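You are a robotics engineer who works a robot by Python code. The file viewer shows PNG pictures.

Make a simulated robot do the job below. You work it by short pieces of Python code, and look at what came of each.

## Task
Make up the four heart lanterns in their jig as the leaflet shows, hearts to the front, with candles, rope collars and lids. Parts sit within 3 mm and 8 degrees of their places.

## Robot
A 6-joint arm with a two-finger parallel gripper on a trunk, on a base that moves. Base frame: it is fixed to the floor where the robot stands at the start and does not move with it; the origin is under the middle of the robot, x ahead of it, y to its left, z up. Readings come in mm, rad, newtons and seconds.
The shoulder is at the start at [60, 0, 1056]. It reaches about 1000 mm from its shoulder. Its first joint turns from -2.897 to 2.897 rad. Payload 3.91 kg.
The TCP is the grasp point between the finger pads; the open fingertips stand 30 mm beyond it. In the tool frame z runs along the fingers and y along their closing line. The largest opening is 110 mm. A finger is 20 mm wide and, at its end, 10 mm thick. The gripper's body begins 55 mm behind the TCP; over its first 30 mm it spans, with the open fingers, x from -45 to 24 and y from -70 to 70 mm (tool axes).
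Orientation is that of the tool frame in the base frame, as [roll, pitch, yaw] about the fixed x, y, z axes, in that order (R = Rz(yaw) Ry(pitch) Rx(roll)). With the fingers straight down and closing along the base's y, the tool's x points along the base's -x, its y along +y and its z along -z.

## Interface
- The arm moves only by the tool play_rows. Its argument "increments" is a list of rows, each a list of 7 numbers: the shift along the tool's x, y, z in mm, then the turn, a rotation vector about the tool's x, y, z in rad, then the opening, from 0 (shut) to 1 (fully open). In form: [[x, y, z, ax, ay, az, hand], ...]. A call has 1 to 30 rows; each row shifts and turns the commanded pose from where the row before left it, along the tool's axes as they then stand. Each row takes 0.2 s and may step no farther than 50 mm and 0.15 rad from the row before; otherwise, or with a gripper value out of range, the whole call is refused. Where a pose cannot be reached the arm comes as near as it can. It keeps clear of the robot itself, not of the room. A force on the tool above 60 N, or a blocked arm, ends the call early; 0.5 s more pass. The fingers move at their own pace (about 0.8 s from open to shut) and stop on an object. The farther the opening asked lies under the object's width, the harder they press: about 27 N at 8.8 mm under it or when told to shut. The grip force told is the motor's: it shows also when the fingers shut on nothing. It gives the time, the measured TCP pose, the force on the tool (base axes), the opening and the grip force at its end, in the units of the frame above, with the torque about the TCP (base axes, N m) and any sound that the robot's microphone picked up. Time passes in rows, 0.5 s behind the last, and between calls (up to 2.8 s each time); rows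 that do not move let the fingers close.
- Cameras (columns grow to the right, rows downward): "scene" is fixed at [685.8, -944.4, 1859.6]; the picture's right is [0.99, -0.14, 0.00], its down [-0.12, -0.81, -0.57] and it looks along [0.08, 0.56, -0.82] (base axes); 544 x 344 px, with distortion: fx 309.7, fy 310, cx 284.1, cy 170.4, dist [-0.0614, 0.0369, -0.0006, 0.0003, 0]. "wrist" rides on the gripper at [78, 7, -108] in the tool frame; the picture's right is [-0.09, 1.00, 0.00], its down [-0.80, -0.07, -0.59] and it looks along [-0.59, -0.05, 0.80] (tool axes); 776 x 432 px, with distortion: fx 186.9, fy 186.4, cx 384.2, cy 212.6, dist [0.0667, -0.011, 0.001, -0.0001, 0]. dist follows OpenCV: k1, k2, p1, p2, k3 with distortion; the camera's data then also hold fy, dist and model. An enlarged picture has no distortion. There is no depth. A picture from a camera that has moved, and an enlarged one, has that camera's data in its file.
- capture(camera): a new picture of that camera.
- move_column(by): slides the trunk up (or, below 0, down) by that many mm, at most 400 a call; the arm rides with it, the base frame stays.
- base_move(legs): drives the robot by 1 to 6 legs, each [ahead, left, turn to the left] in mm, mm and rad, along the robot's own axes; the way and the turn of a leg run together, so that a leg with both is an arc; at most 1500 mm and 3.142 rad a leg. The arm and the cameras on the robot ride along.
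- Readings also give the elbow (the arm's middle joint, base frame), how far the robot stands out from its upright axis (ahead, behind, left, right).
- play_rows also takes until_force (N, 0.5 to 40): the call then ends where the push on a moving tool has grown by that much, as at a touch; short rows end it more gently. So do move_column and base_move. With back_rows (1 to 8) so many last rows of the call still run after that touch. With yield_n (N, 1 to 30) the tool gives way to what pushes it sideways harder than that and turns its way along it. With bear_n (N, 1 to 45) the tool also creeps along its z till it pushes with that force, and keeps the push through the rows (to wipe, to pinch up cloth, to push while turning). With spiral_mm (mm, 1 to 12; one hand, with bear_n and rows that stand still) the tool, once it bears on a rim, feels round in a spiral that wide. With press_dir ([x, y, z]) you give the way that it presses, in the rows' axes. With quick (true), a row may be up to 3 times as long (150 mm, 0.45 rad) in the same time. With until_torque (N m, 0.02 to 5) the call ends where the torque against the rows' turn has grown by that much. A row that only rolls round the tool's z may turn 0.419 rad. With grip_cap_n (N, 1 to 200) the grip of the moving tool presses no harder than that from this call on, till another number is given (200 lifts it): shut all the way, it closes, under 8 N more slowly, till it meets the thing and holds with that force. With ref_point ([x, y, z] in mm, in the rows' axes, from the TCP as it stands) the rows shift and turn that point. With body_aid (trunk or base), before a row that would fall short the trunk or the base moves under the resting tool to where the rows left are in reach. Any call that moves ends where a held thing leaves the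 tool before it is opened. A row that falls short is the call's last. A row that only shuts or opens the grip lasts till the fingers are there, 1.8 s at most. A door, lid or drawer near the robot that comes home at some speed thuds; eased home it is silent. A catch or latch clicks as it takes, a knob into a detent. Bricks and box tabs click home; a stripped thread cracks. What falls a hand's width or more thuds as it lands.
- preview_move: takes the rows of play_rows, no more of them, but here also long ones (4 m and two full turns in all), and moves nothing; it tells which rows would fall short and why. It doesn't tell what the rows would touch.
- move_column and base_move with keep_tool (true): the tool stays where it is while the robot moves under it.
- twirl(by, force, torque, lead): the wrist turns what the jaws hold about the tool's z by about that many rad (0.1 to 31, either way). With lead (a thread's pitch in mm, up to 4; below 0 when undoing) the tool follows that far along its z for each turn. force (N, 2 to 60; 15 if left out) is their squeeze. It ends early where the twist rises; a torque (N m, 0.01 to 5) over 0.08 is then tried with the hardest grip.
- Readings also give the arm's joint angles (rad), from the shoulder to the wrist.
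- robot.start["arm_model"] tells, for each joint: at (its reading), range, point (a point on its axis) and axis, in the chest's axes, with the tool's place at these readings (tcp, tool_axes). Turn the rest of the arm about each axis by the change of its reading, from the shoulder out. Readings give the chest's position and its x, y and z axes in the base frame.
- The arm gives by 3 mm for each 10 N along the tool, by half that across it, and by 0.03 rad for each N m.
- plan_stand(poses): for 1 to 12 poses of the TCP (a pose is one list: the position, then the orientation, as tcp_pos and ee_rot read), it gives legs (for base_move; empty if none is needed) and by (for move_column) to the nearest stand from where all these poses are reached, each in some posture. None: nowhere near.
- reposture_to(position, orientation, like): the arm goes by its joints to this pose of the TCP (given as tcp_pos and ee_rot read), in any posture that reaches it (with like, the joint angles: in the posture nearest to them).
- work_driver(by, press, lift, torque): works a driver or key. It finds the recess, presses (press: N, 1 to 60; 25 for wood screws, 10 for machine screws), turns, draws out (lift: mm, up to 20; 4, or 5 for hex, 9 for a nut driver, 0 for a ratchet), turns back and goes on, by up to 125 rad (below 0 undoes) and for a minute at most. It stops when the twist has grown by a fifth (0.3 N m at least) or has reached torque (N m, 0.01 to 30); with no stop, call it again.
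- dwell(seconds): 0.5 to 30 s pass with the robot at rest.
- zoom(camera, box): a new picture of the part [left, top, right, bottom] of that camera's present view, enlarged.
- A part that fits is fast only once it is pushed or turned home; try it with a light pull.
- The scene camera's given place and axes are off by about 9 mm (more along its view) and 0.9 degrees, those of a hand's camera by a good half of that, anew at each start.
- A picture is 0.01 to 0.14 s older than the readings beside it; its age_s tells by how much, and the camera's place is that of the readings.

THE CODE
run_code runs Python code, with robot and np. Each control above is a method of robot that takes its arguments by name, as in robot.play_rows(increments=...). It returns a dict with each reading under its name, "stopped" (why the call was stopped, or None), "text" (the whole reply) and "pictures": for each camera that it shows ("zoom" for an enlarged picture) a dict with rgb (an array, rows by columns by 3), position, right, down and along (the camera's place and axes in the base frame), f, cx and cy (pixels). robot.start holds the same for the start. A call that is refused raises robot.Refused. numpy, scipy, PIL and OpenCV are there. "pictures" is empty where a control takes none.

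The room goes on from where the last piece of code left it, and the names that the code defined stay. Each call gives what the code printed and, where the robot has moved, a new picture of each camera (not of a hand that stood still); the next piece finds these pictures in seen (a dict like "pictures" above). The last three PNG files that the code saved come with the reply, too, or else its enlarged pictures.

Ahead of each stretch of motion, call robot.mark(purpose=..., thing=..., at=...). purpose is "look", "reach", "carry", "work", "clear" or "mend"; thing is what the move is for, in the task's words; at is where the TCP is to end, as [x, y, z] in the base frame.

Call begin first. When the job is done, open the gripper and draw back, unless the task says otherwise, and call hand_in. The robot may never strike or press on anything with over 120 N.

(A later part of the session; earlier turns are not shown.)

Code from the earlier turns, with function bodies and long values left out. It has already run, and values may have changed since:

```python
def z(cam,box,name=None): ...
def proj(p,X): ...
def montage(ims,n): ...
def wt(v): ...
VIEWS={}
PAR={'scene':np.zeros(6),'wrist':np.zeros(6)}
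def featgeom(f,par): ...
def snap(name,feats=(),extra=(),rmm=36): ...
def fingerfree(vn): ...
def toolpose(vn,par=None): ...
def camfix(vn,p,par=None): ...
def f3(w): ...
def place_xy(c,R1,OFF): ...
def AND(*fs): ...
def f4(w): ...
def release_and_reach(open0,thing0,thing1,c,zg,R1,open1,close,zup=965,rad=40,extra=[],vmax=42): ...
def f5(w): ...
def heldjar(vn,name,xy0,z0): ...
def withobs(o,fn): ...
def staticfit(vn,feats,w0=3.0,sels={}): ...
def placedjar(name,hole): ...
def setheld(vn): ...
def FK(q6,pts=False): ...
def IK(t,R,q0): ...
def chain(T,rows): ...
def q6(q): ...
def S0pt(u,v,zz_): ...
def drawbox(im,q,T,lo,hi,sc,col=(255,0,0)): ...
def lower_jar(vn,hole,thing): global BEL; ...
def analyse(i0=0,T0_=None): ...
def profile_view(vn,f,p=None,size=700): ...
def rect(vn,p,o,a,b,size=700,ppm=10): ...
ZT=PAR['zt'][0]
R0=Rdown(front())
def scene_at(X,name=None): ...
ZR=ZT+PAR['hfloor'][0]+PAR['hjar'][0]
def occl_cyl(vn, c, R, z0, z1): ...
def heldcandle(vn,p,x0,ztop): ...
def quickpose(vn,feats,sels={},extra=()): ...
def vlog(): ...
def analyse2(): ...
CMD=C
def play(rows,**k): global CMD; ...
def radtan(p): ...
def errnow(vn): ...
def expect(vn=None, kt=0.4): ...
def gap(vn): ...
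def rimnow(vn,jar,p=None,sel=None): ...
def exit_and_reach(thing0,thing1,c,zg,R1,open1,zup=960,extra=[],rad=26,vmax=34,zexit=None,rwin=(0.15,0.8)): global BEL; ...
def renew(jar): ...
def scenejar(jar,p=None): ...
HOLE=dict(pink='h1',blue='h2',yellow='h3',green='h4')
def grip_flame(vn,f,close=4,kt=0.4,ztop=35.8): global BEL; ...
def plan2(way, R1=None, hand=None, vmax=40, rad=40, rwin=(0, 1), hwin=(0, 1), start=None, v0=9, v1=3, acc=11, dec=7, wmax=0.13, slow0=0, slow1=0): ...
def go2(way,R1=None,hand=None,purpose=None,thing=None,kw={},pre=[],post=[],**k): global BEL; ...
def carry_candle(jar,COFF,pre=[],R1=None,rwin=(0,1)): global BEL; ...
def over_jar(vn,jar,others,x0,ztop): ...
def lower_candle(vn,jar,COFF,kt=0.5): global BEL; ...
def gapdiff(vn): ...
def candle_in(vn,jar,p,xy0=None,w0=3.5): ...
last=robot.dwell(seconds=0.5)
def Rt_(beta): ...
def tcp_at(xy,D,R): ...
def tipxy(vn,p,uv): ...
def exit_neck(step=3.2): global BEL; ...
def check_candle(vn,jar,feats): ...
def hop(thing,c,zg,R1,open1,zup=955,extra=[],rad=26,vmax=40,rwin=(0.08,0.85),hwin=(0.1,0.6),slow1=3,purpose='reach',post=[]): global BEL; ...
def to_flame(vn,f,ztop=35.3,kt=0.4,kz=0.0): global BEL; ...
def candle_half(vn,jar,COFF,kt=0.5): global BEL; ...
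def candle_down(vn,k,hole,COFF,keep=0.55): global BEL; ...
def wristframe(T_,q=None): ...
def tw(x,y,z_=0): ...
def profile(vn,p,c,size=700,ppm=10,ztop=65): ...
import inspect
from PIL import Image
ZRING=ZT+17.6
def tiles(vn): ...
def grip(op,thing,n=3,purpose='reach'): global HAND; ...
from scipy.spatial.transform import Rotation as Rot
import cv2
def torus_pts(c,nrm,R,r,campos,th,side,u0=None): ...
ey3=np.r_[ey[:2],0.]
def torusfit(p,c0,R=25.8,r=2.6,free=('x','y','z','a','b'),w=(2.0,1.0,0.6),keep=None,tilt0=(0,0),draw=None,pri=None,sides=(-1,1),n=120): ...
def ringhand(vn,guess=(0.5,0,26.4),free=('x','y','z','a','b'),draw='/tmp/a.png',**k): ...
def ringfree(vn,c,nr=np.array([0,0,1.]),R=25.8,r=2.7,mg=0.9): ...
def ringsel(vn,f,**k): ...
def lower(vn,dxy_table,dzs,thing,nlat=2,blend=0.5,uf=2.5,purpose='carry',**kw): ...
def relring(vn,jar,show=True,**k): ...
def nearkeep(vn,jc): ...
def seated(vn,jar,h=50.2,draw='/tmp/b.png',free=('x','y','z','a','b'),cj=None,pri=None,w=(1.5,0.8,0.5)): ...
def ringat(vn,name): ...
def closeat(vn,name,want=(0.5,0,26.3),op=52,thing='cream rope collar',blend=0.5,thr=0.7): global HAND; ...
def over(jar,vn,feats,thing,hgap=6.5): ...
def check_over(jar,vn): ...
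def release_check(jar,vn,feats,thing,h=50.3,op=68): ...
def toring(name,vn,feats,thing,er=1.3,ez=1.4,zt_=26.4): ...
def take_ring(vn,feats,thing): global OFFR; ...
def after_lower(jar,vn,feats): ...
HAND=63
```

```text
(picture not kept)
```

```python
r=grip(52,'red rope collar',n=2)
snap('w106',[],extra=[[320,135,470,219]])
OFFR,nt,f=ringhand('w106',free=('x','y','z','a','r'),pri={'a':1.0}); print(last['tcp_pos'][2]-0.4-ZRING)
ok=55.5<r['opening']<57.2 and r['gripper_force']>9 and OFFR[2]<28.2 and f['med']<0.2
OFFR,_,f=ringhand('w106',guess=(OFFR[0],0,0.5*(26.9+OFFR[2])),free=('x','y','R','r'))
if ok:
    d,f=over('green','w107',['lidB','lidY'],'red rope collar',hgap=7)
```

```text
t 258.4 tcp [1012.7, -734.1, 865.3] rot [-3.141, -0.002, -2.403] F [0.3, 0.4, -0.4] T [-0.01, -0.02, 0.02] open 56.3 grip 13.4 stopped None mean force: [0.06, 0.04, 0.12]
w106 ring in tool [ 0.8  -0.05 26.15] normal in tool [-0.01 -0.   -1.  ] tilt [-0.6  0. ] R,r [25.8   2.75] N 216 med 0.05
27.40013011439794
w106 ring in tool [ 0.64 -0.05 26.52] normal in tool [ 0. -0. -1.] tilt [0. 0.] R,r [25.8   2.75] N 216 med 0.05
t 262.7 tcp [797.2, -452.0, 928.2] rot [-3.141, -0.002, -2.403] F [0.4, -0.5, -0.6] T [0.03, -0.02, 0.02] open 56.3 grip 13.5 stopped None
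   rows 16 err [-0.11  1.22  2.3 ] mrad [-1.78  1.08  2.1 ]
w107 pose corr [-0.08 -0.9  -0.62 -0.53  0.46 -0.77] lidB:47/0.22 lidY:67/0.15
w107 ring in tool [ 0.74 -0.03 26.2 ] normal in tool [-0.01 -0.   -1.  ] tilt [-0.7 -0. ] R,r [25.8  2.6] N 216 med 0.06
ring - stored jar (table) [-1.06 -0.46] ring h 69.15 errnow [-0.5   0.99  1.82] tool-CMD (table) [-1.07 -0.31  1.82]
w107 jar at [ 797.47 -452.85] in tool [-0.75 -0.87 35.35]
ring - seen jar [-0.84 -1.47]
at 263 s; pictures: scene, wrist, a.png, a.png, b.png
```

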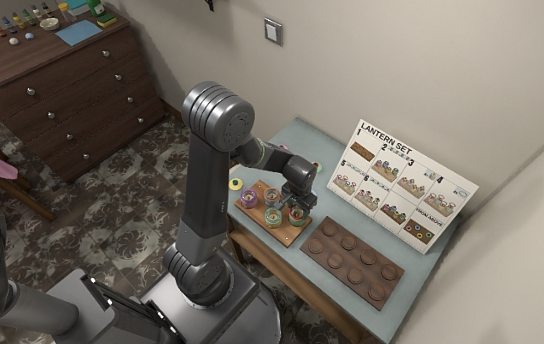

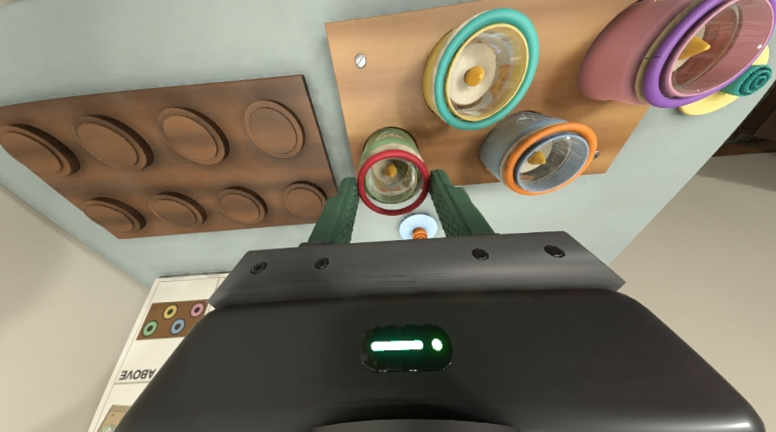

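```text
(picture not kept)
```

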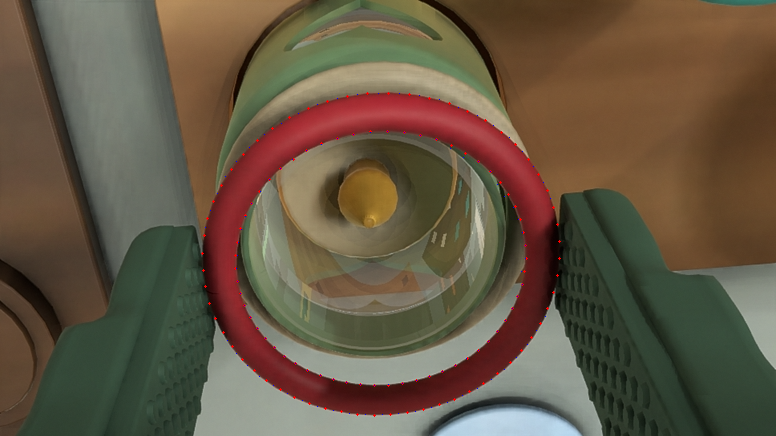

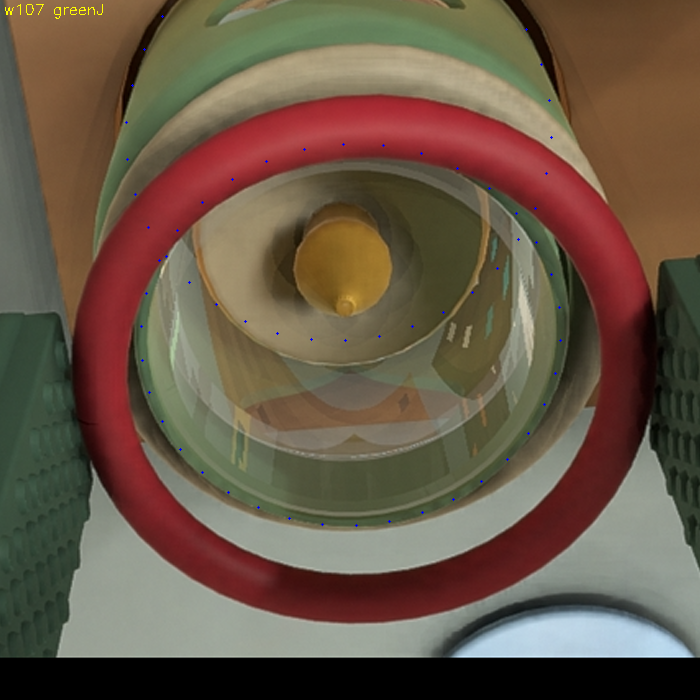

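```python
r=lower('w107',(1.0,0.2),[1.2,1.8,2,2,2,1.5,1.2,1,1,1,1,1],'red rope collar',nlat=1,uf=3.0,blend=1.0)
hh=after_lower('green','w108',['lidB','lidY'])
```

```text
lateral cmd (table) [ 0.34 -0.11]
t 265.2 tcp [797.3, -453.4, 915.0] rot [-3.141, -0.002, -2.403] F [0.6, 1.1, 1.2] T [0.02, -0.01, 0.0] open 56.3 grip 13.5 stopped stopped in row 10: the force on the tool changed by as much as was asked; the commanded pose now lies on the row's line, as far along as the tool got
w108 pose corr [-0.23 -0.76 -0.71 -0.54  0.46 -0.52] lidB:36/0.21 lidY:44/0.11
ring h by hand 55.93 tool-CMD [-0.16 -0.79 -0.16] ring-jar [ 0.19 -0.96]
at 265 s; pictures: scene, wrist, a.png, b.png
```

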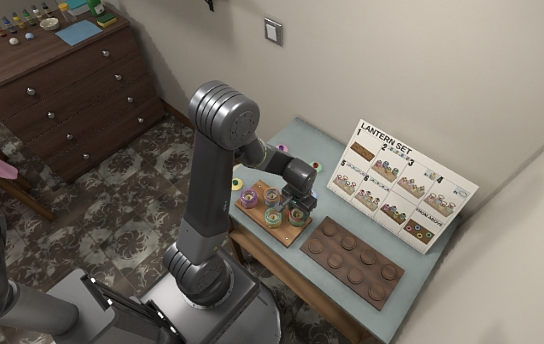

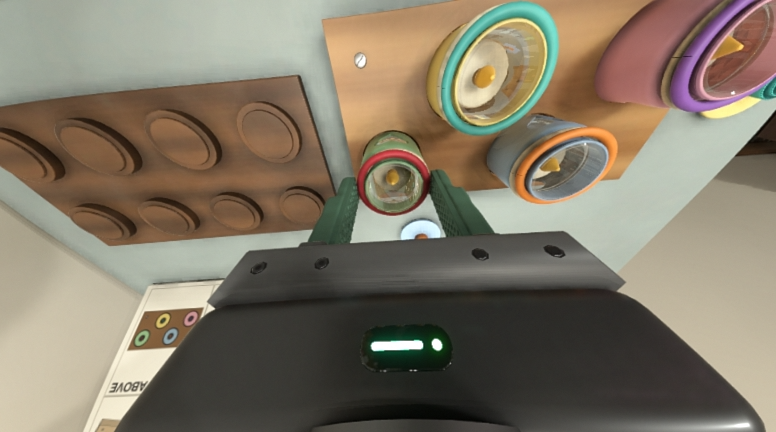

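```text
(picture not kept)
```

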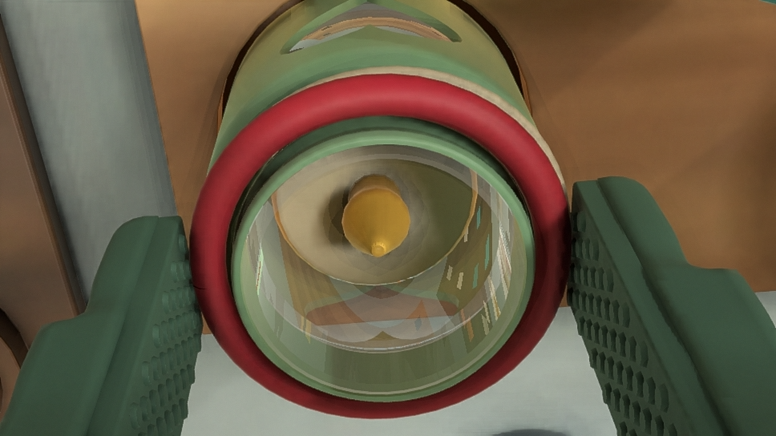

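```python
print(release_check('green','w109',['lidB','lidY'],'red rope collar',h=55.8))
renew('green'); PAR['greenJ']=PAR['green@w109'].copy()
for j in ('pink','blue','yellow','green'):
    print(j,'off pocket',np.round(wt(np.r_[PAR[j+'J'],0])-wt(np.r_[PAR[HOLE[j]],0]),2)[:2])
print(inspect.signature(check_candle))
ps=scene_at(np.r_[0.5*(PAR['blueJ']+PAR['yellowJ']),ZR-10]); Image.fromarray(ps['rgb']).resize((1088,692),Image.BICUBIC).save('/tmp/d.png')
```

```text
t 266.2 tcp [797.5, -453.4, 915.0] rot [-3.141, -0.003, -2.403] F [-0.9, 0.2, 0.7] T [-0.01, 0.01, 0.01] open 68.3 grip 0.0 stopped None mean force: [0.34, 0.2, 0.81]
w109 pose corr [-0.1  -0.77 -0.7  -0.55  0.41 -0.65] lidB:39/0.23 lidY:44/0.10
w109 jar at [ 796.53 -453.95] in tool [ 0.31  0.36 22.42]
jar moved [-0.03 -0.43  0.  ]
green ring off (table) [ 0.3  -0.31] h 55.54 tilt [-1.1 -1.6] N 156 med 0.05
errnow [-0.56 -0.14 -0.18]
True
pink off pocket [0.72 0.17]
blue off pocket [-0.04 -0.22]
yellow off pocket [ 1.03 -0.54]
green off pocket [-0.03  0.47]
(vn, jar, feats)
at 266 s; pictures: scene, wrist, a.png, b.png, d.png
```

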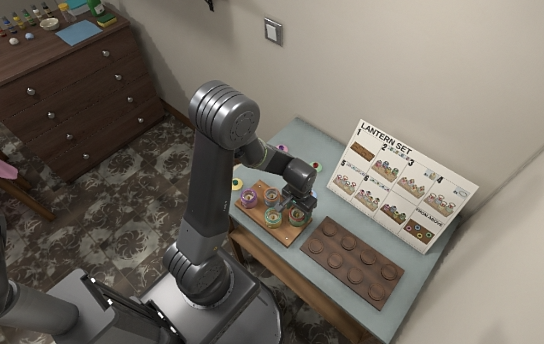

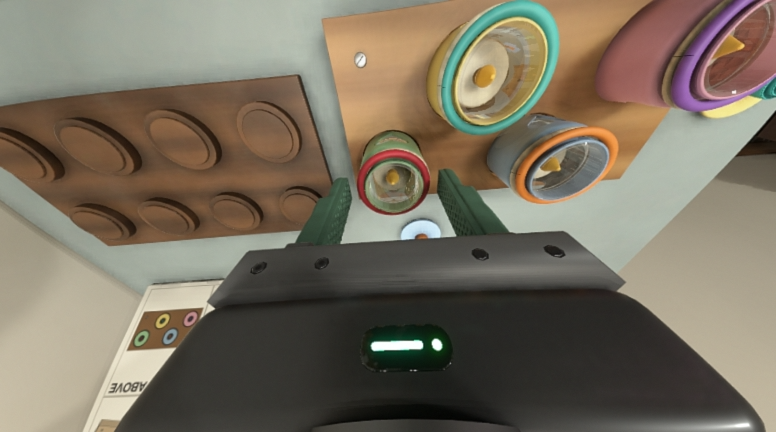

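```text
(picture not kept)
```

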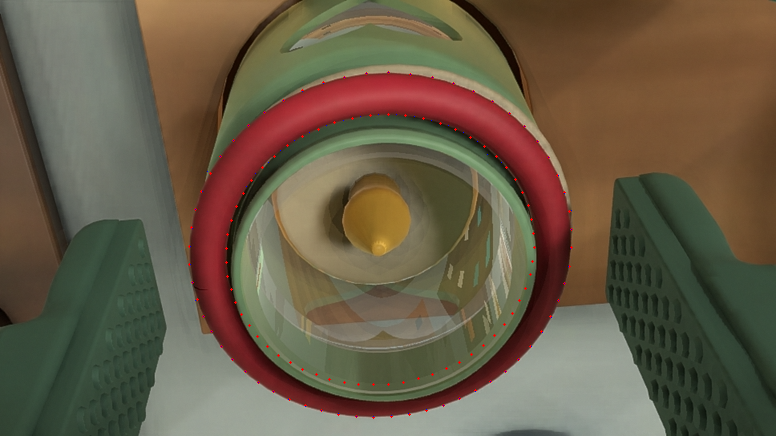

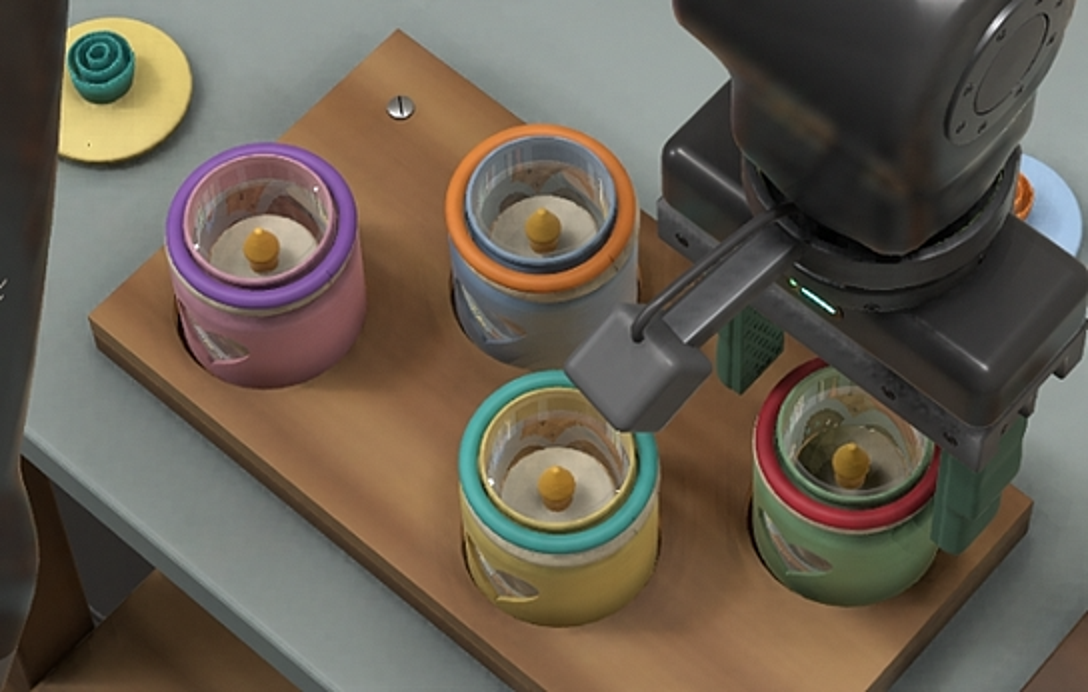

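```python
ims=[]
for j,vn in (('pink','w103'),('blue','w98'),('yellow','w93'),('green','w109')):
    t=VIEWS[vn]['tiles'][-1]; p=camfix(vn,t); cj=PAR[f'{j}@{vn}']
    c0=np.r_[cj,ZR-60+41.5]
    f=torusfit(p,c0,R=5.0,r=0.4,free=('x','y'),w=(2.0,1.0,0.6),sides=(1,),keep=lambda X,s,th: np.abs(np.sin(th))<0.8)
    # sphere-ish flame: report ring fit offset
    im=t['rgb'].copy()
    for hh,col in ((52.3,(255,0,0)),(41.5,(0,0,255))):
        u,v=proj(p,np.r_[cj,ZR-60+hh])[0]; cv2.drawMarker(im,(int(round(u)),int(round(v))),col,cv2.MARKER_CROSS,14,1)
    th=np.linspace(0,2*np.pi,60)
    for u,v in proj(p,np.c_[cj[0]+16.87*np.cos(th),cj[1]+16.87*np.sin(th),0*th+ZR-60+32.8]): cv2.circle(im,(int(round(u)),int(round(v))),1,(0,0,255),-1)
    # front meridian and +-8 deg
    for a,col in ((0,(255,0,0)),(8,(0,160,0)),(-8,(0,160,0))):
        d=Rot.from_euler('z',a,degrees=True).apply(-ey3)
        for hh in np.arange(8,40,2.):
            u,v=proj(p,np.r_[cj+28.55*d[:2],ZR-60+hh])[0]; cv2.circle(im,(int(round(u)),int(round(v))),1,col,-1)
    ims.append(im[0:330,210:560]); print(j,'flame off',np.round(f['q'][:2],2))
Image.fromarray(np.vstack([np.hstack(ims[:2]),np.hstack(ims[2:])])).resize((1120,1056),Image.BICUBIC).save('/tmp/a.png')
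```

```text
pink flame off [-0.21 -0.15]
blue flame off [0.24 0.56]
yellow flame off [-0.16 -0.21]
green flame off [ 0.43 -0.84]
at 266 s; pictures: a.png
```

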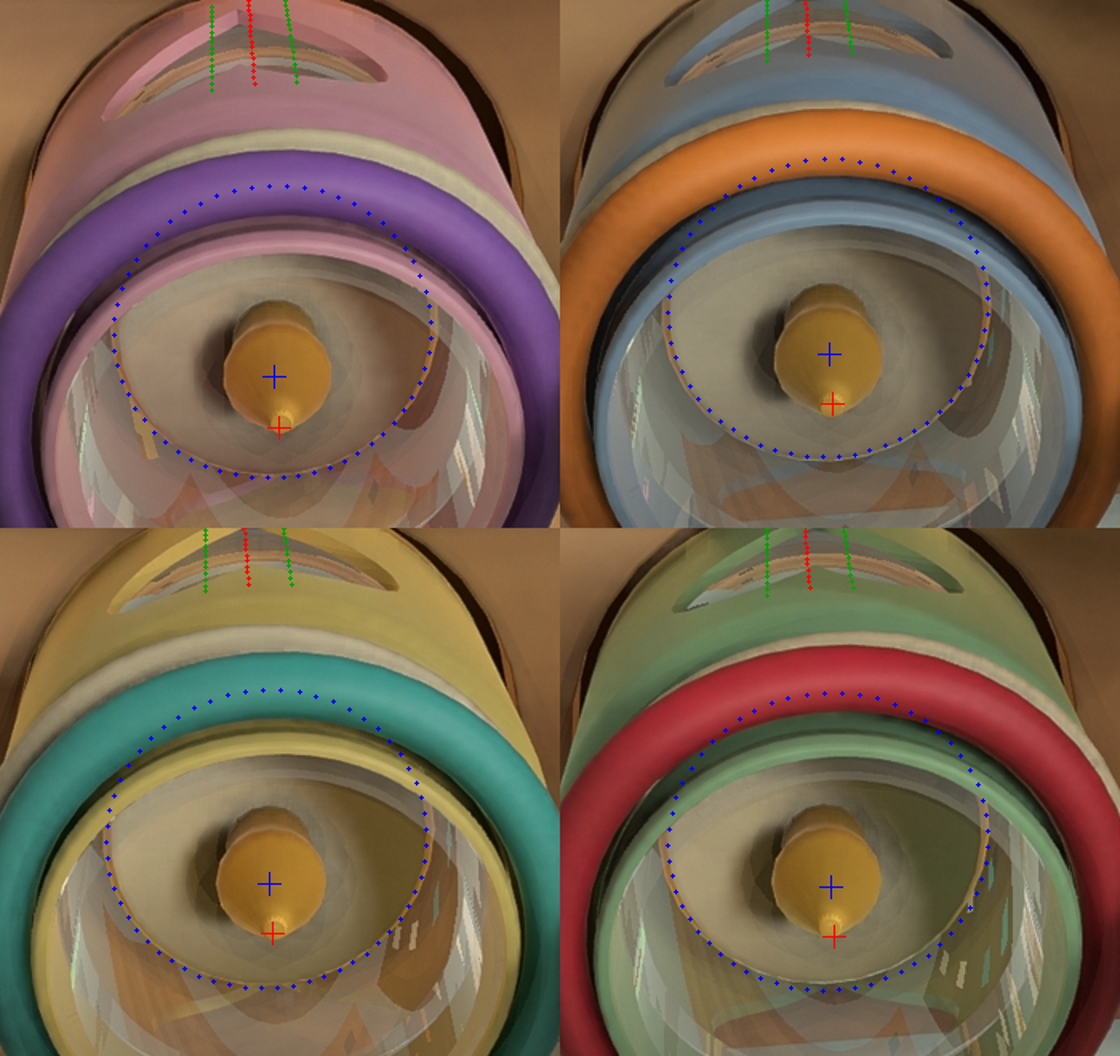

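```python
def tile_for(vn,X):
    bestt=None
    for t in VIEWS[vn]['tiles']:
        p=camfix(vn,t); u,v=proj(p,X)[0]; H,W=t['rgb'].shape[:2]
        m=min(u,W-u,v,H-v)
        if m>0 and (bestt is None or m>bestt[0]): bestt=(m,t)
    return bestt[1]
ims=[]
for vn,l in (('w100','lidB'),('w89','lidB'),('w103','lidY'),('w83','lidY')):
    t=tile_for(vn,np.r_[PAR[l],ZT+10]); im=profile(vn,t,np.r_[PAR[l],ZT],size=700,ppm=10,ztop=50); ims.append(im.resize((560,560)))
    cam=np.array(camfix(vn,t)['position']); d=cam-np.r_[PAR[l],ZT]; print(vn,l,'elev',np.degrees(np.arctan2(d[2],np.hypot(*d[:2]))))
montage(ims,2).save('/tmp/a.png')
p=z('scene',[335,160,425,225]); Image.fromarray(p['rgb']).resize((1088,int(1088*p['rgb'].shape[0]/p['rgb'].shape[1])),Image.BICUBIC).save('/tmp/b.png')
```

```text
w100 lidB elev 24.263965142879858
w89 lidB elev 36.55933843193673
w103 lidY elev 54.13043278450487
w83 lidY elev 38.47241606867518
at 266 s; pictures: a.png, b.png
```

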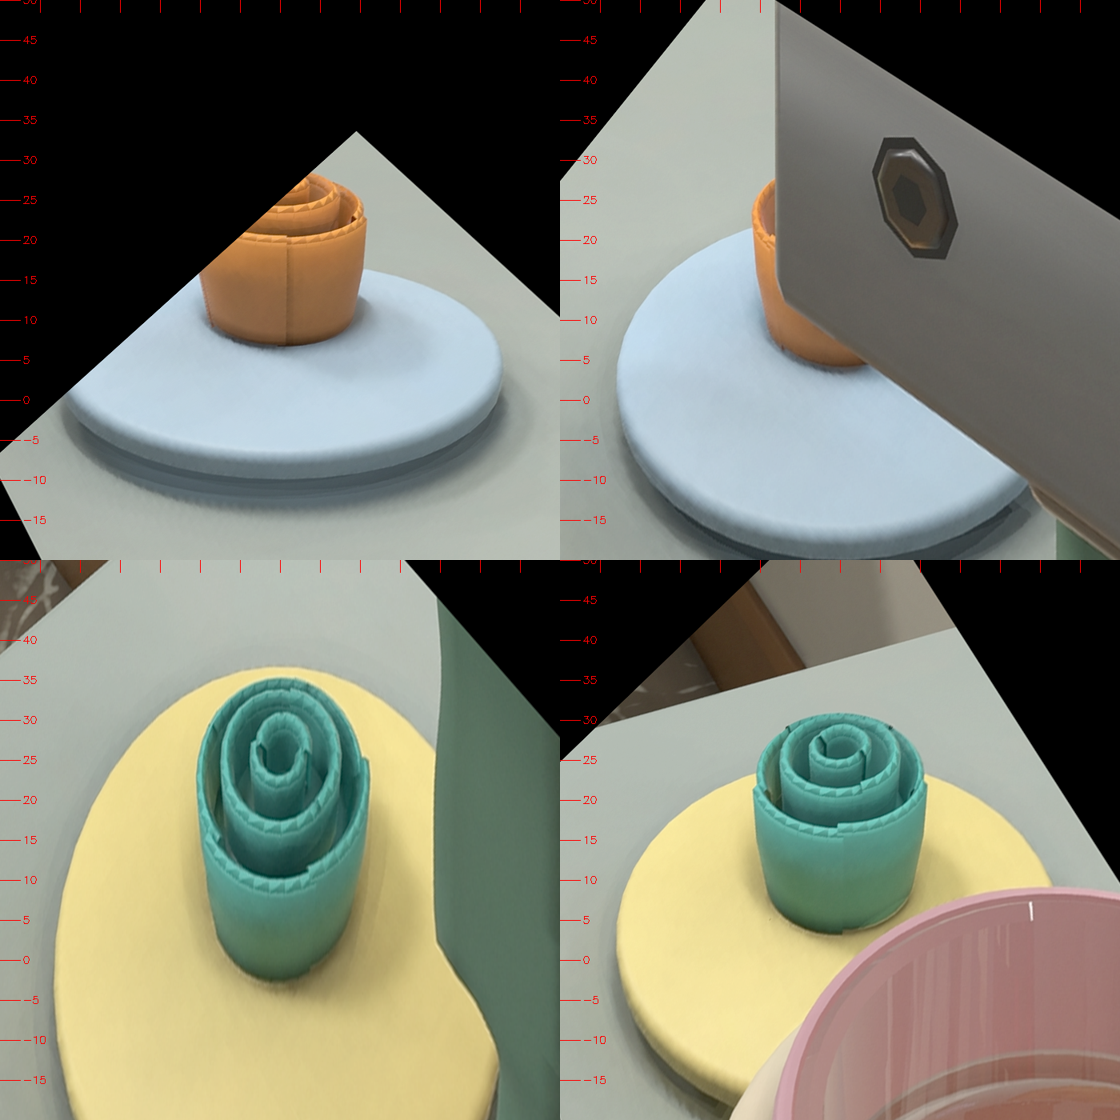

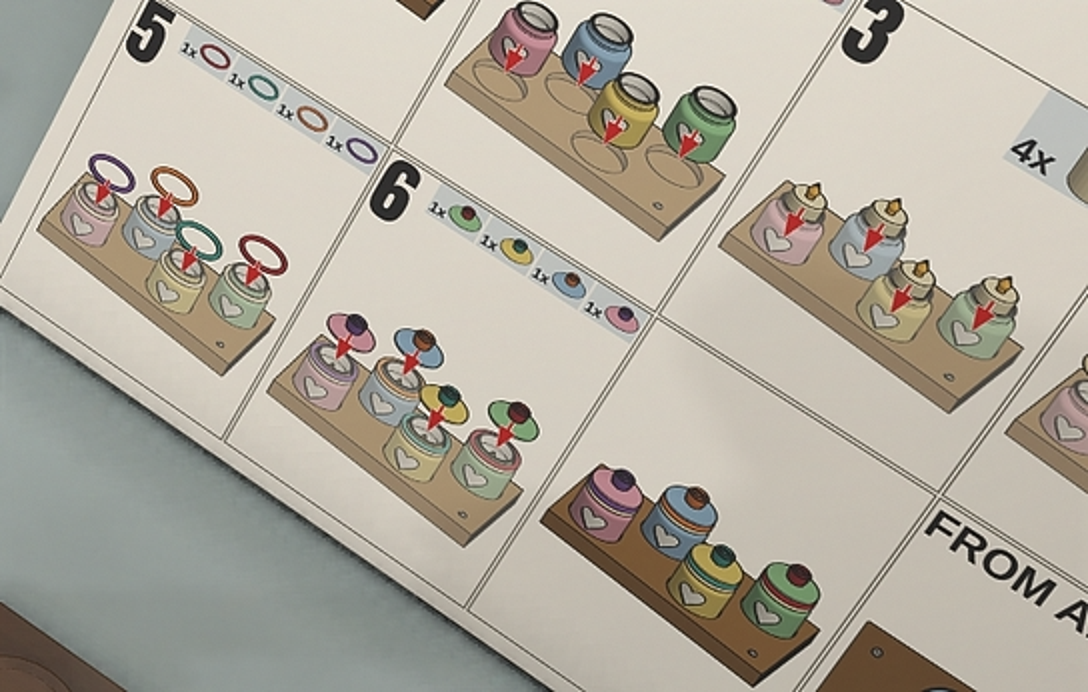

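```python
RINGW={}
for j,vn in (('pink','w103'),('blue','w98'),('yellow','w93'),('green','w109')):
    f=seated(vn,j,cj=PAR[f'{j}@{vn}'],h=55.7,draw=None); RINGW[j]=dict(c=f['c'],n=f['n'],tilt=f['q'][3:5].copy(),jar=PAR[f'{j}@{vn}'].copy())
def lidfit(vn,c0,free=('x','y'),draw='/tmp/a.png',t=None,pri=None,amin=-9,w=(2.5,1.2,0.6),tilt0=(0,0)):
    t=t or VIEWS[vn]['tiles'][-1]; p=camfix(vn,t); tp,tR=toolpose(vn); ff=fingerfree(vn)
    def k(X,s,th):
        L=tR.inv().apply(X-c0); uv=proj(p,X)
        return np.array([L[i,0]>amin and ff(0,uv[i],X[i]) for i in range(len(X))])
    f=torusfit(p,c0,R=25.41,r=2.17,free=free,keep=k,sides=(1,),draw=draw,pri=pri,w=w,tilt0=tilt0)
    f['off']=tR.inv().apply(f['c']-tp)
    print(vn,'lid in tool',np.round(f['off'],2),'q',np.round(f['q'],2),'N',f['N'],'med %.2f'%f['med']); return f
def tolid(l,vn,feats,thing,zup=950,er=0.5,ez=0.3,hwin=(0.25,0.7)):
    c=PAR[l].copy(); u=c-np.array([440,-686.]); u/=np.linalg.norm(u)
    hop(thing,c-er*u,ZT+43-ez,R0,34,zup=zup,hwin=hwin)
    quickpose(vn,[l]+feats,extra=[[320,125,470,209]])
    print('errnow',errnow(vn)[0]); tp,tR=toolpose(vn); print('tips above table %.2f'%(tp[2]-30-ZT))
    return lidfit(vn,featgeom(l,PAR)[0])
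f=tolid('lidB','w110',[],'blue lid')
```

```text
pink ring off (table) [0.56 0.35] h 55.69 tilt [-0.9 -1.1] N 150 med 0.06
blue ring off (table) [ 0.34 -0.61] h 55.74 tilt [-0.6  2. ] N 157 med 0.05
yellow ring off (table) [-0.09  0.42] h 56.01 tilt [-0.6  2.3] N 155 med 0.05
green ring off (table) [ 0.3  -0.32] h 55.55 tilt [-1.1 -1.6] N 156 med 0.05
t 268.9 tcp [860.5, -352.2, 864.4] rot [-3.137, -0.003, -2.403] F [-0.2, 0.0, 0.0] T [-0.01, -0.02, -0.01] open 34.2 grip 0.1 stopped None
   rows 11 err [0.84 0.44 1.8 ] mrad [-5.42 -0.87  2.11]
w110 pose corr [-0.34 -0.05 -0.19 -0.01  0.08  0.  ] lidB:75/0.05
errnow [ 0.41 -0.11  1.65]
tips above table 14.35
w110 lid in tool [-0.21  0.28 39.59] q [ 0.02  0.05  0.    0.    0.   25.41  2.17] N 49 med 0.06
at 269 s; pictures: scene, wrist, a.png, a.png
```

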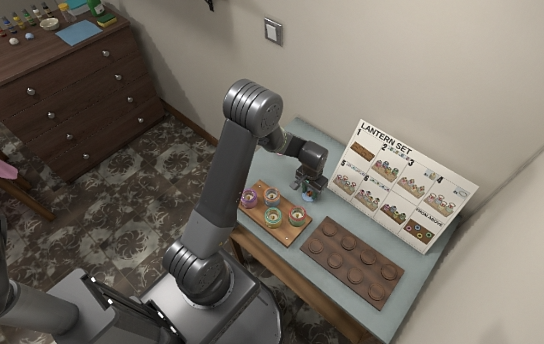

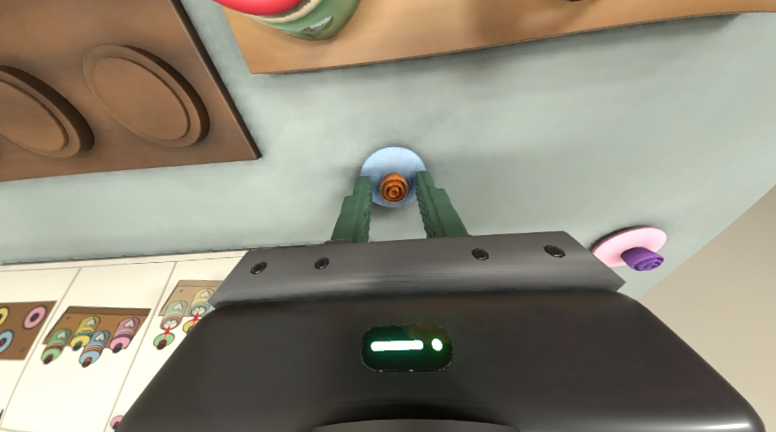

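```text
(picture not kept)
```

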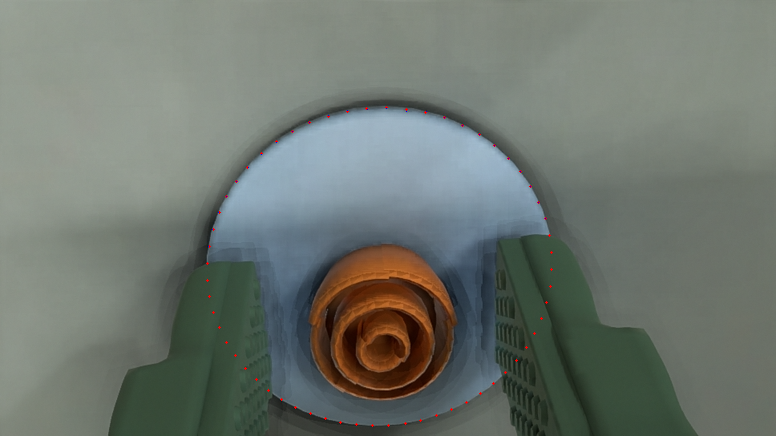

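```python
r=grip(14.5,'blue lid',n=2)
snap('w111',[],extra=[[320,125,470,209]])
tp,tR=toolpose('w111')
f=lidfit('w111',tp+tR.apply([-0.2,0,39.6]),amin=-40,free=('x','y','z','a'),pri={'z':0.7,'a':1.0},draw='/tmp/a.png')
```

```text
t 269.6 tcp [860.4, -352.1, 864.9] rot [-3.137, -0.004, -2.403] F [-1.2, -1.6, 3.2] T [-0.03, 0.11, 0.03] open 19.9 grip 13.6 stopped None mean force: [-0.56, -0.44, 1.48]
w111 lid in tool [-0.45 -0.27 39.14] q [ 0.27  0.25  0.46 -0.71  0.   25.41  2.17] N 79 med 0.10
at 270 s; pictures: scene, wrist, a.png
```

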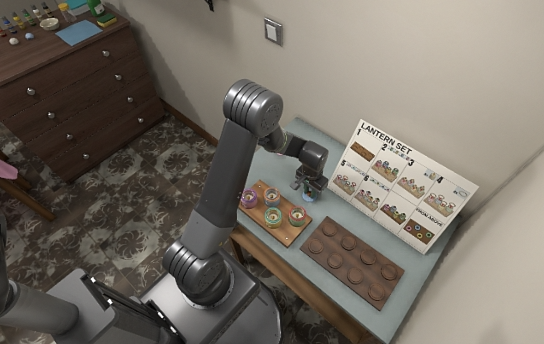

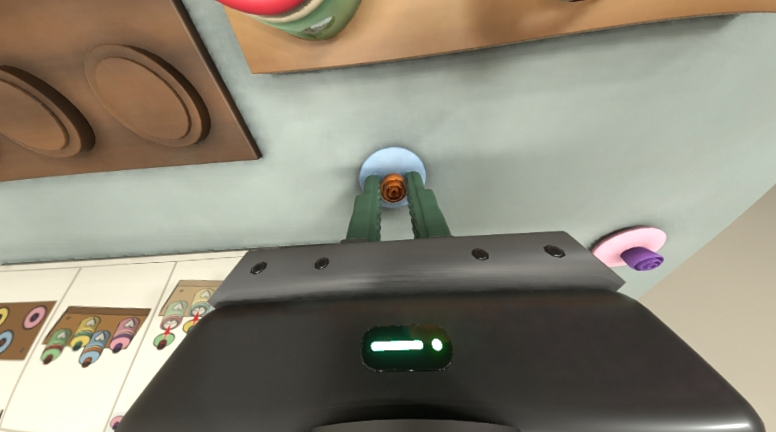

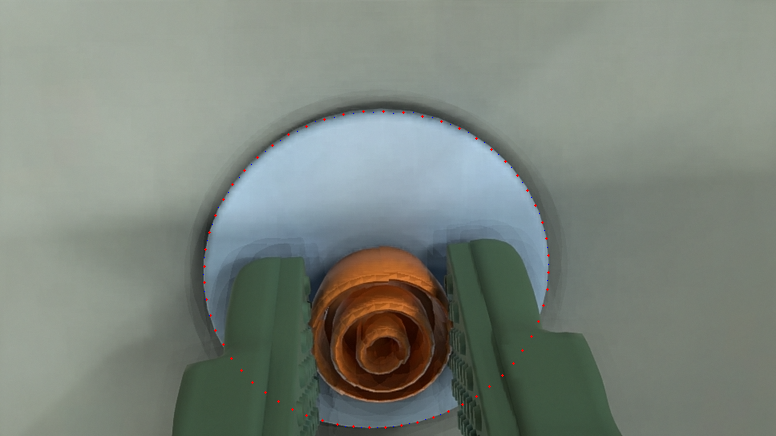

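```python
OFFL=np.array([-0.4,-0.25,39.3]); HL=4.76
def ringshift(vn,jar,t,lidc=None,draw=None,free=('x','y')):
    W=RINGW[jar]; p=camfix(vn,t); cam=np.array(p['position']); ff=fingerfree(vn)
    def k(X,s,th):
        uv=proj(p,X); m=np.array([ff(0,uv[i],X[i]) for i in range(len(X))])
        u=cam[:2]-W['c'][:2]; u/=np.linalg.norm(u); a=(X[:,:2]-W['c'][:2])@u
        if lidc is not None:
            Y=cam+((lidc[2]-cam[2])/(X[:,2]-cam[2]))[:,None]*(X-cam); m&=np.linalg.norm(Y[:,:2]-lidc[:2],axis=1)>28.6
        return m&np.where(s>0,True,a>14)
    f=torusfit(p,W['c'],R=25.8,r=2.7,free=free,keep=k,tilt0=tuple(W['tilt']),draw=draw,w=(1.8,0.9,0.5))
    print(vn,jar,'ring seen - stored',np.round(f['q'][:3],2),'N',f['N'],'med %.2f'%f['med']); return f
def check_lid(jar,vn,feats=()):
    quickpose(vn,list(feats),extra=[[325,128,465,207]]) if feats else snap(vn,[],extra=[[325,128,465,207]])
    tp,tR=toolpose(vn)
    f=lidfit(vn,tp+tR.apply(OFFL),amin=-40,free=('x','y','z','a'),pri={'z':0.3,'a':1.0},draw='/tmp/a.png',w=(1.0,0.6,0.5))
    d=wt(np.r_[f['c'][:2],0])[:2]-wt(np.r_[RINGW[jar]['jar'],0])[:2]
    print('lid - stored jar',np.round(d,2),'lid edge above rim %.2f'%(f['c'][2]-ZR),'tool-CMD',np.round(wt(tp)-wt(CMD[0]),2))
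    try:
        g=ringshift(vn,jar,VIEWS[vn]['tiles'][-1],lidc=f['c'],draw='/tmp/b.png'); print('lid - seen jar',np.round(d-g['q'][:2],2))
    except Exception as e: print('ring not fitted',e)
    return d,f
def overlid(jar,vn,feats,thing,zup,gap=5.0):
    hop(thing,place_xy(RINGW[jar]['jar'],R0,OFFL)[:2],ZR+gap+HL+OFFL[2],R0,HAND,zup=zup,purpose='carry')
    return check_lid(jar,vn,feats)
d,f=overlid('blue','w112',['lidY'],'blue lid',zup=966)
```

```text
t 272.1 tcp [714.3, -364.6, 943.0] rot [-3.134, -0.003, -2.401] F [0.8, 0.5, -1.0] T [-0.02, 0.01, -0.02] open 19.9 grip 14.1 stopped None
   rows 11 err [-0.56  0.92  1.57] mrad [-7.63 -2.89  4.11]
w112 pose corr [-0.14 -0.12 -0.28 -0.21 -0.19  0.14] lidY:120/0.16
w112 lid in tool [-0.36 -0.29 39.32] q [ 0.04 -0.04 -0.02 -0.1   0.   25.41  2.17] N 68 med 0.05
lid - stored jar [-0.72 -0.45] lid edge above rim 10.96 tool-CMD [-1.02 -0.29  1.23]
w112 blue ring seen - stored [0.16 0.61 0.  ] N 47 med 0.04
lid - seen jar [-0.87 -1.06]
at 272 s; pictures: scene, wrist, a.png, a.png, b.png
```

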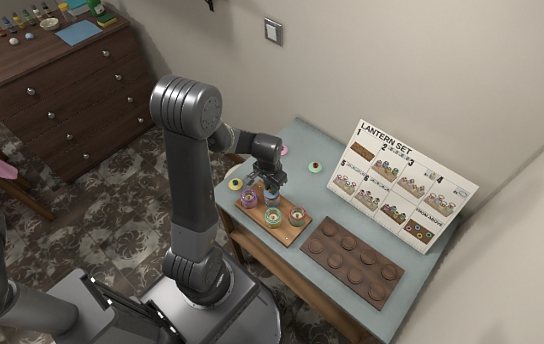

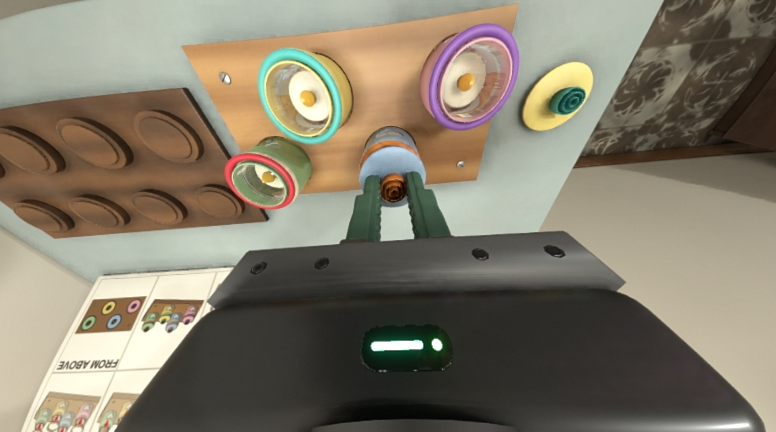

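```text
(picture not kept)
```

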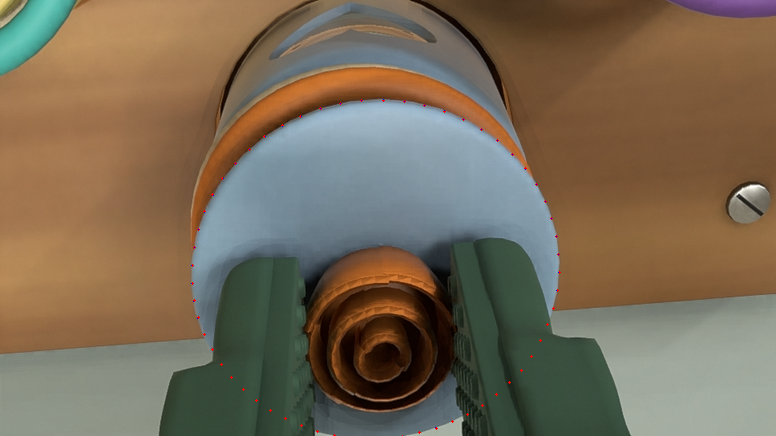

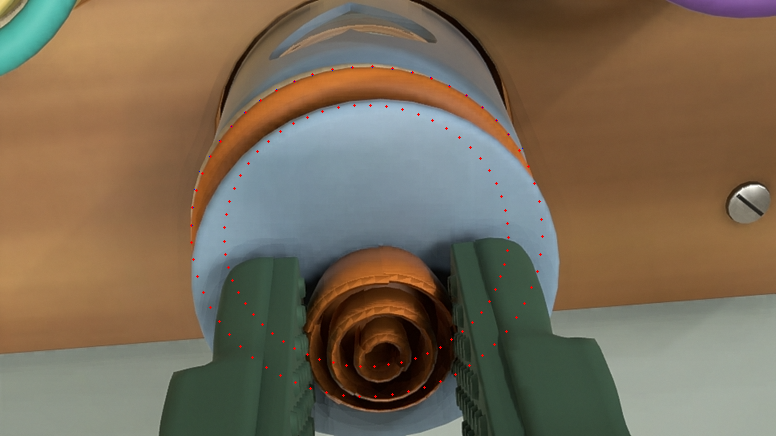

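```python
r=lower('w112',(0.8,0.85),[1.2,1.5,1.5,1.2,1,1,1,1,1,1,1],'blue lid',nlat=1,uf=4.0,blend=1.0)
d,f=check_lid('blue','w113',['lidY'])
def scenecrop(jar,name='/tmp/d.png',dz=-5):
    X=np.r_[PAR[jar+'J'],ZR+dz]; ps=scene_at(X); u,v=proj(camfix('S0',ps),X)[0]
    Image.fromarray(ps['rgb']).crop((int(u)-80,int(v)-70,int(u)+80,int(v)+70)).resize((640,560),Image.BICUBIC).save(name)
scenecrop('blue')
```

```text
lateral cmd (table) [0.2  0.64]
t 274.5 tcp [714.7, -365.4, 933.9] rot [-3.138, 0.001, -2.404] F [-0.1, 1.0, 1.3] T [0.09, 0.04, -0.01] open 19.8 grip 14.0 stopped stopped in row 9: the force on the tool changed by as much as was asked; the commanded pose now lies on the row's line, as far along as the tool got
w113 pose corr [-0.24  0.21  0.11  0.18  0.12 -0.02] lidY:120/0.08
w113 lid in tool [-0.41 -0.09 39.07] q [-0.16  0.01  0.23 -0.6   0.   25.41  2.17] N 67 med 0.04
lid - stored jar [-0.29 -0.25] lid edge above rim 2.49 tool-CMD [-0.43 -0.93  0.03]
w113 blue ring seen - stored [-0.25 -0.19  0.  ] N 47 med 0.03
lid - seen jar [-0.04 -0.07]
at 274 s; pictures: scene, wrist, a.png, b.png, d.png
```

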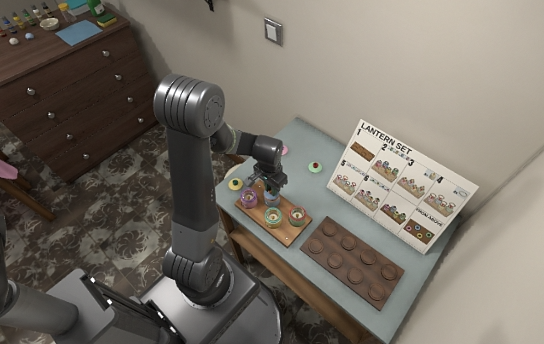

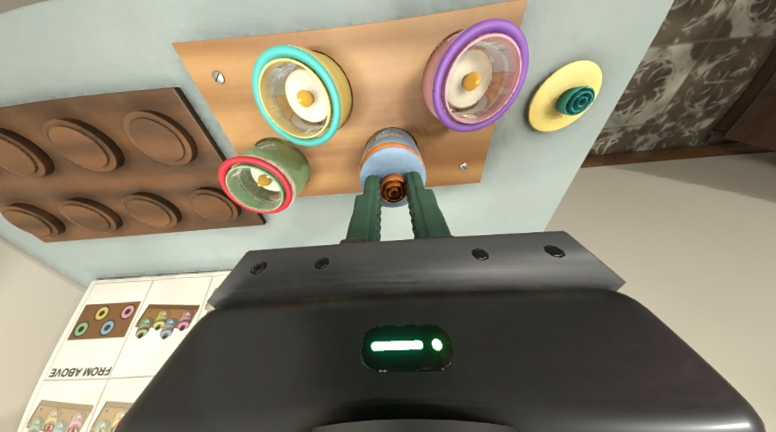

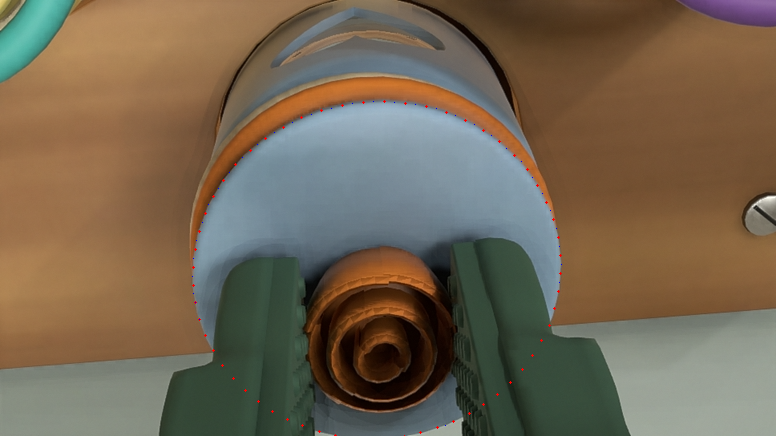

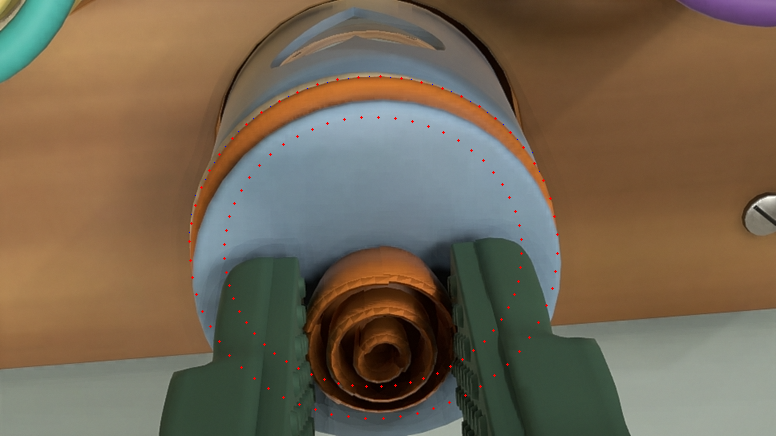

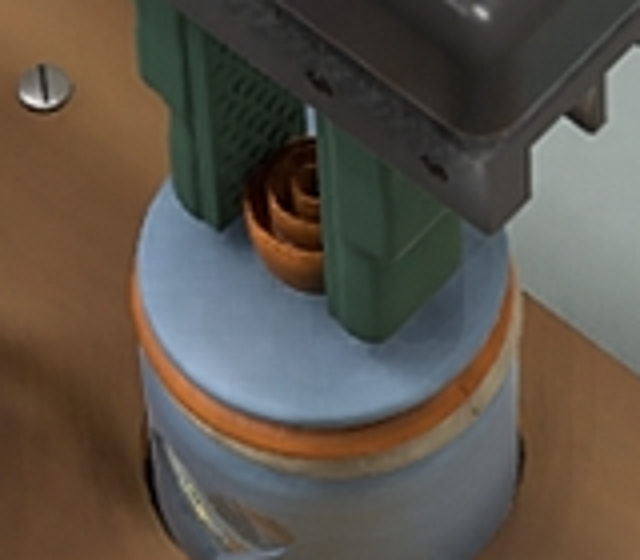

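```python
robot.mark(purpose='work',thing='blue lid',at=[float(x) for x in toolpose('w113')[0]-[0,0,1]])
r=play([[0,0,1.0,0,0,0,HAND/110.]]*6,until_force=11)
print([l for l in r['text'].split('\n') if 'sound' in l or 'click' in l])
d,f=check_lid('blue','w114',['lidY'])
```

```text
t 276.0 tcp [715.0, -365.1, 933.8] rot [-3.137, -0.002, -2.404] F [0.8, -2.2, 1.4] T [-0.05, -0.01, 0.01] open 19.8 grip 13.9 stopped stopped in row 5: the force on the tool changed by as much as was asked; the commanded pose now lies on the row's line, as far along as the tool got
[]
w114 pose corr [ 0.05 -0.09 -0.26 -0.16 -0.29  0.03] lidY:120/0.12
w114 lid in tool [-0.41  0.01 39.  ] q [-0.26  0.01  0.3  -0.61  0.   25.41  2.17] N 67 med 0.03
lid - stored jar [0.04 0.18] lid edge above rim 2.35 tool-CMD [-0.08 -0.4  -0.06]
w114 blue ring seen - stored [0.01 0.21 0.  ] N 48 med 0.03
lid - seen jar [ 0.03 -0.02]
at 276 s; pictures: scene, wrist, a.png, a.png, b.png
```

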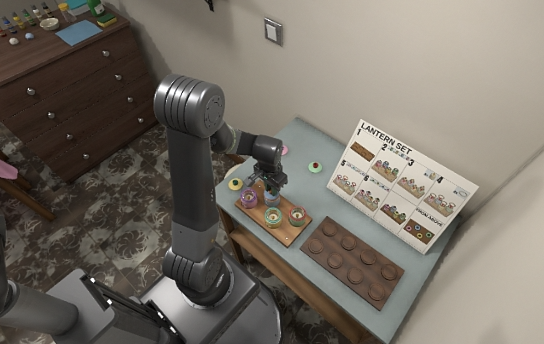

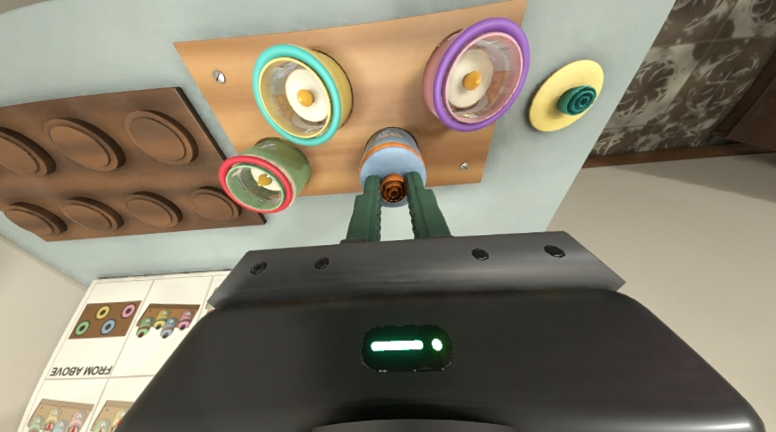

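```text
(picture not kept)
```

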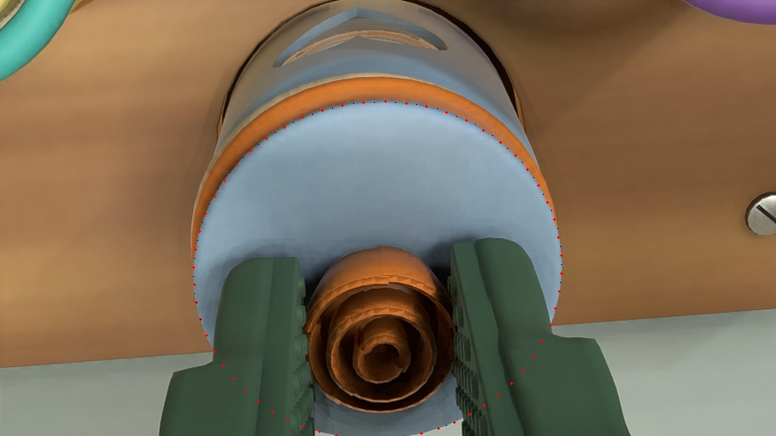

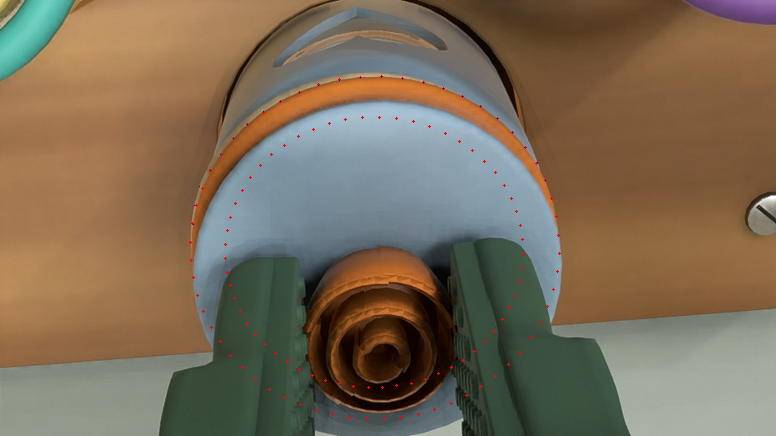

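```python
robot.mark(purpose='work',thing='blue lid',at=[float(x) for x in toolpose('w114')[0]-[0,0,1]])
r=play([[0,0,1.5,0,0,0,HAND/110.]]*8,until_force=22)
print([l for l in r['text'].split('\n') if 'sound' in l or 'click' in l])
d,f=check_lid('blue','w115',['lidY'])
```

```text
t 277.8 tcp [715.0, -364.2, 930.7] rot [-3.138, 0.001, -2.401] F [-0.3, -2.0, 18.6] T [0.02, 0.0, 0.03] open 19.9 grip 14.5 stopped None
[]
w115 pose corr [-0.17 -0.48 -0.58 -0.59 -0.42  0.4 ] lidY:120/0.17
w115 lid in tool [-0.15 -0.01 35.33] q [-0.26 -0.26  3.97 -0.42  0.   25.41  2.17] N 64 med 0.04
lid - stored jar [-0.07  0.2 ] lid edge above rim 2.44 tool-CMD [-0.2  -0.25  8.36]
w115 blue ring seen - stored [-0.03  0.25  0.  ] N 47 med 0.04
lid - seen jar [-0.04 -0.04]
at 278 s; pictures: scene, wrist, a.png, a.png, b.png
```

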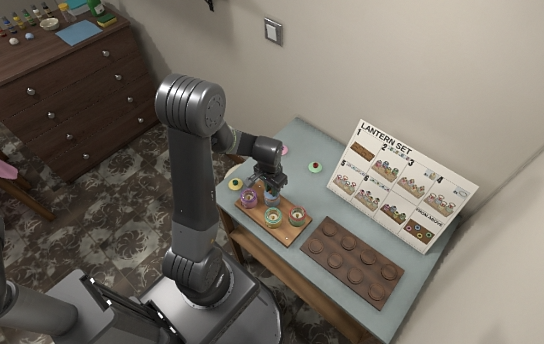

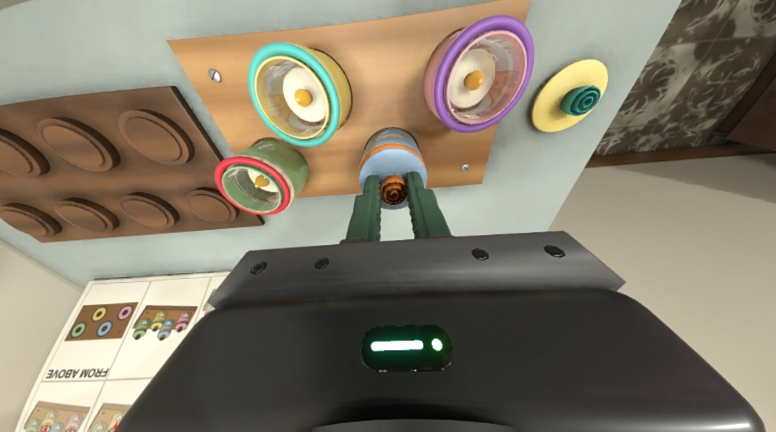

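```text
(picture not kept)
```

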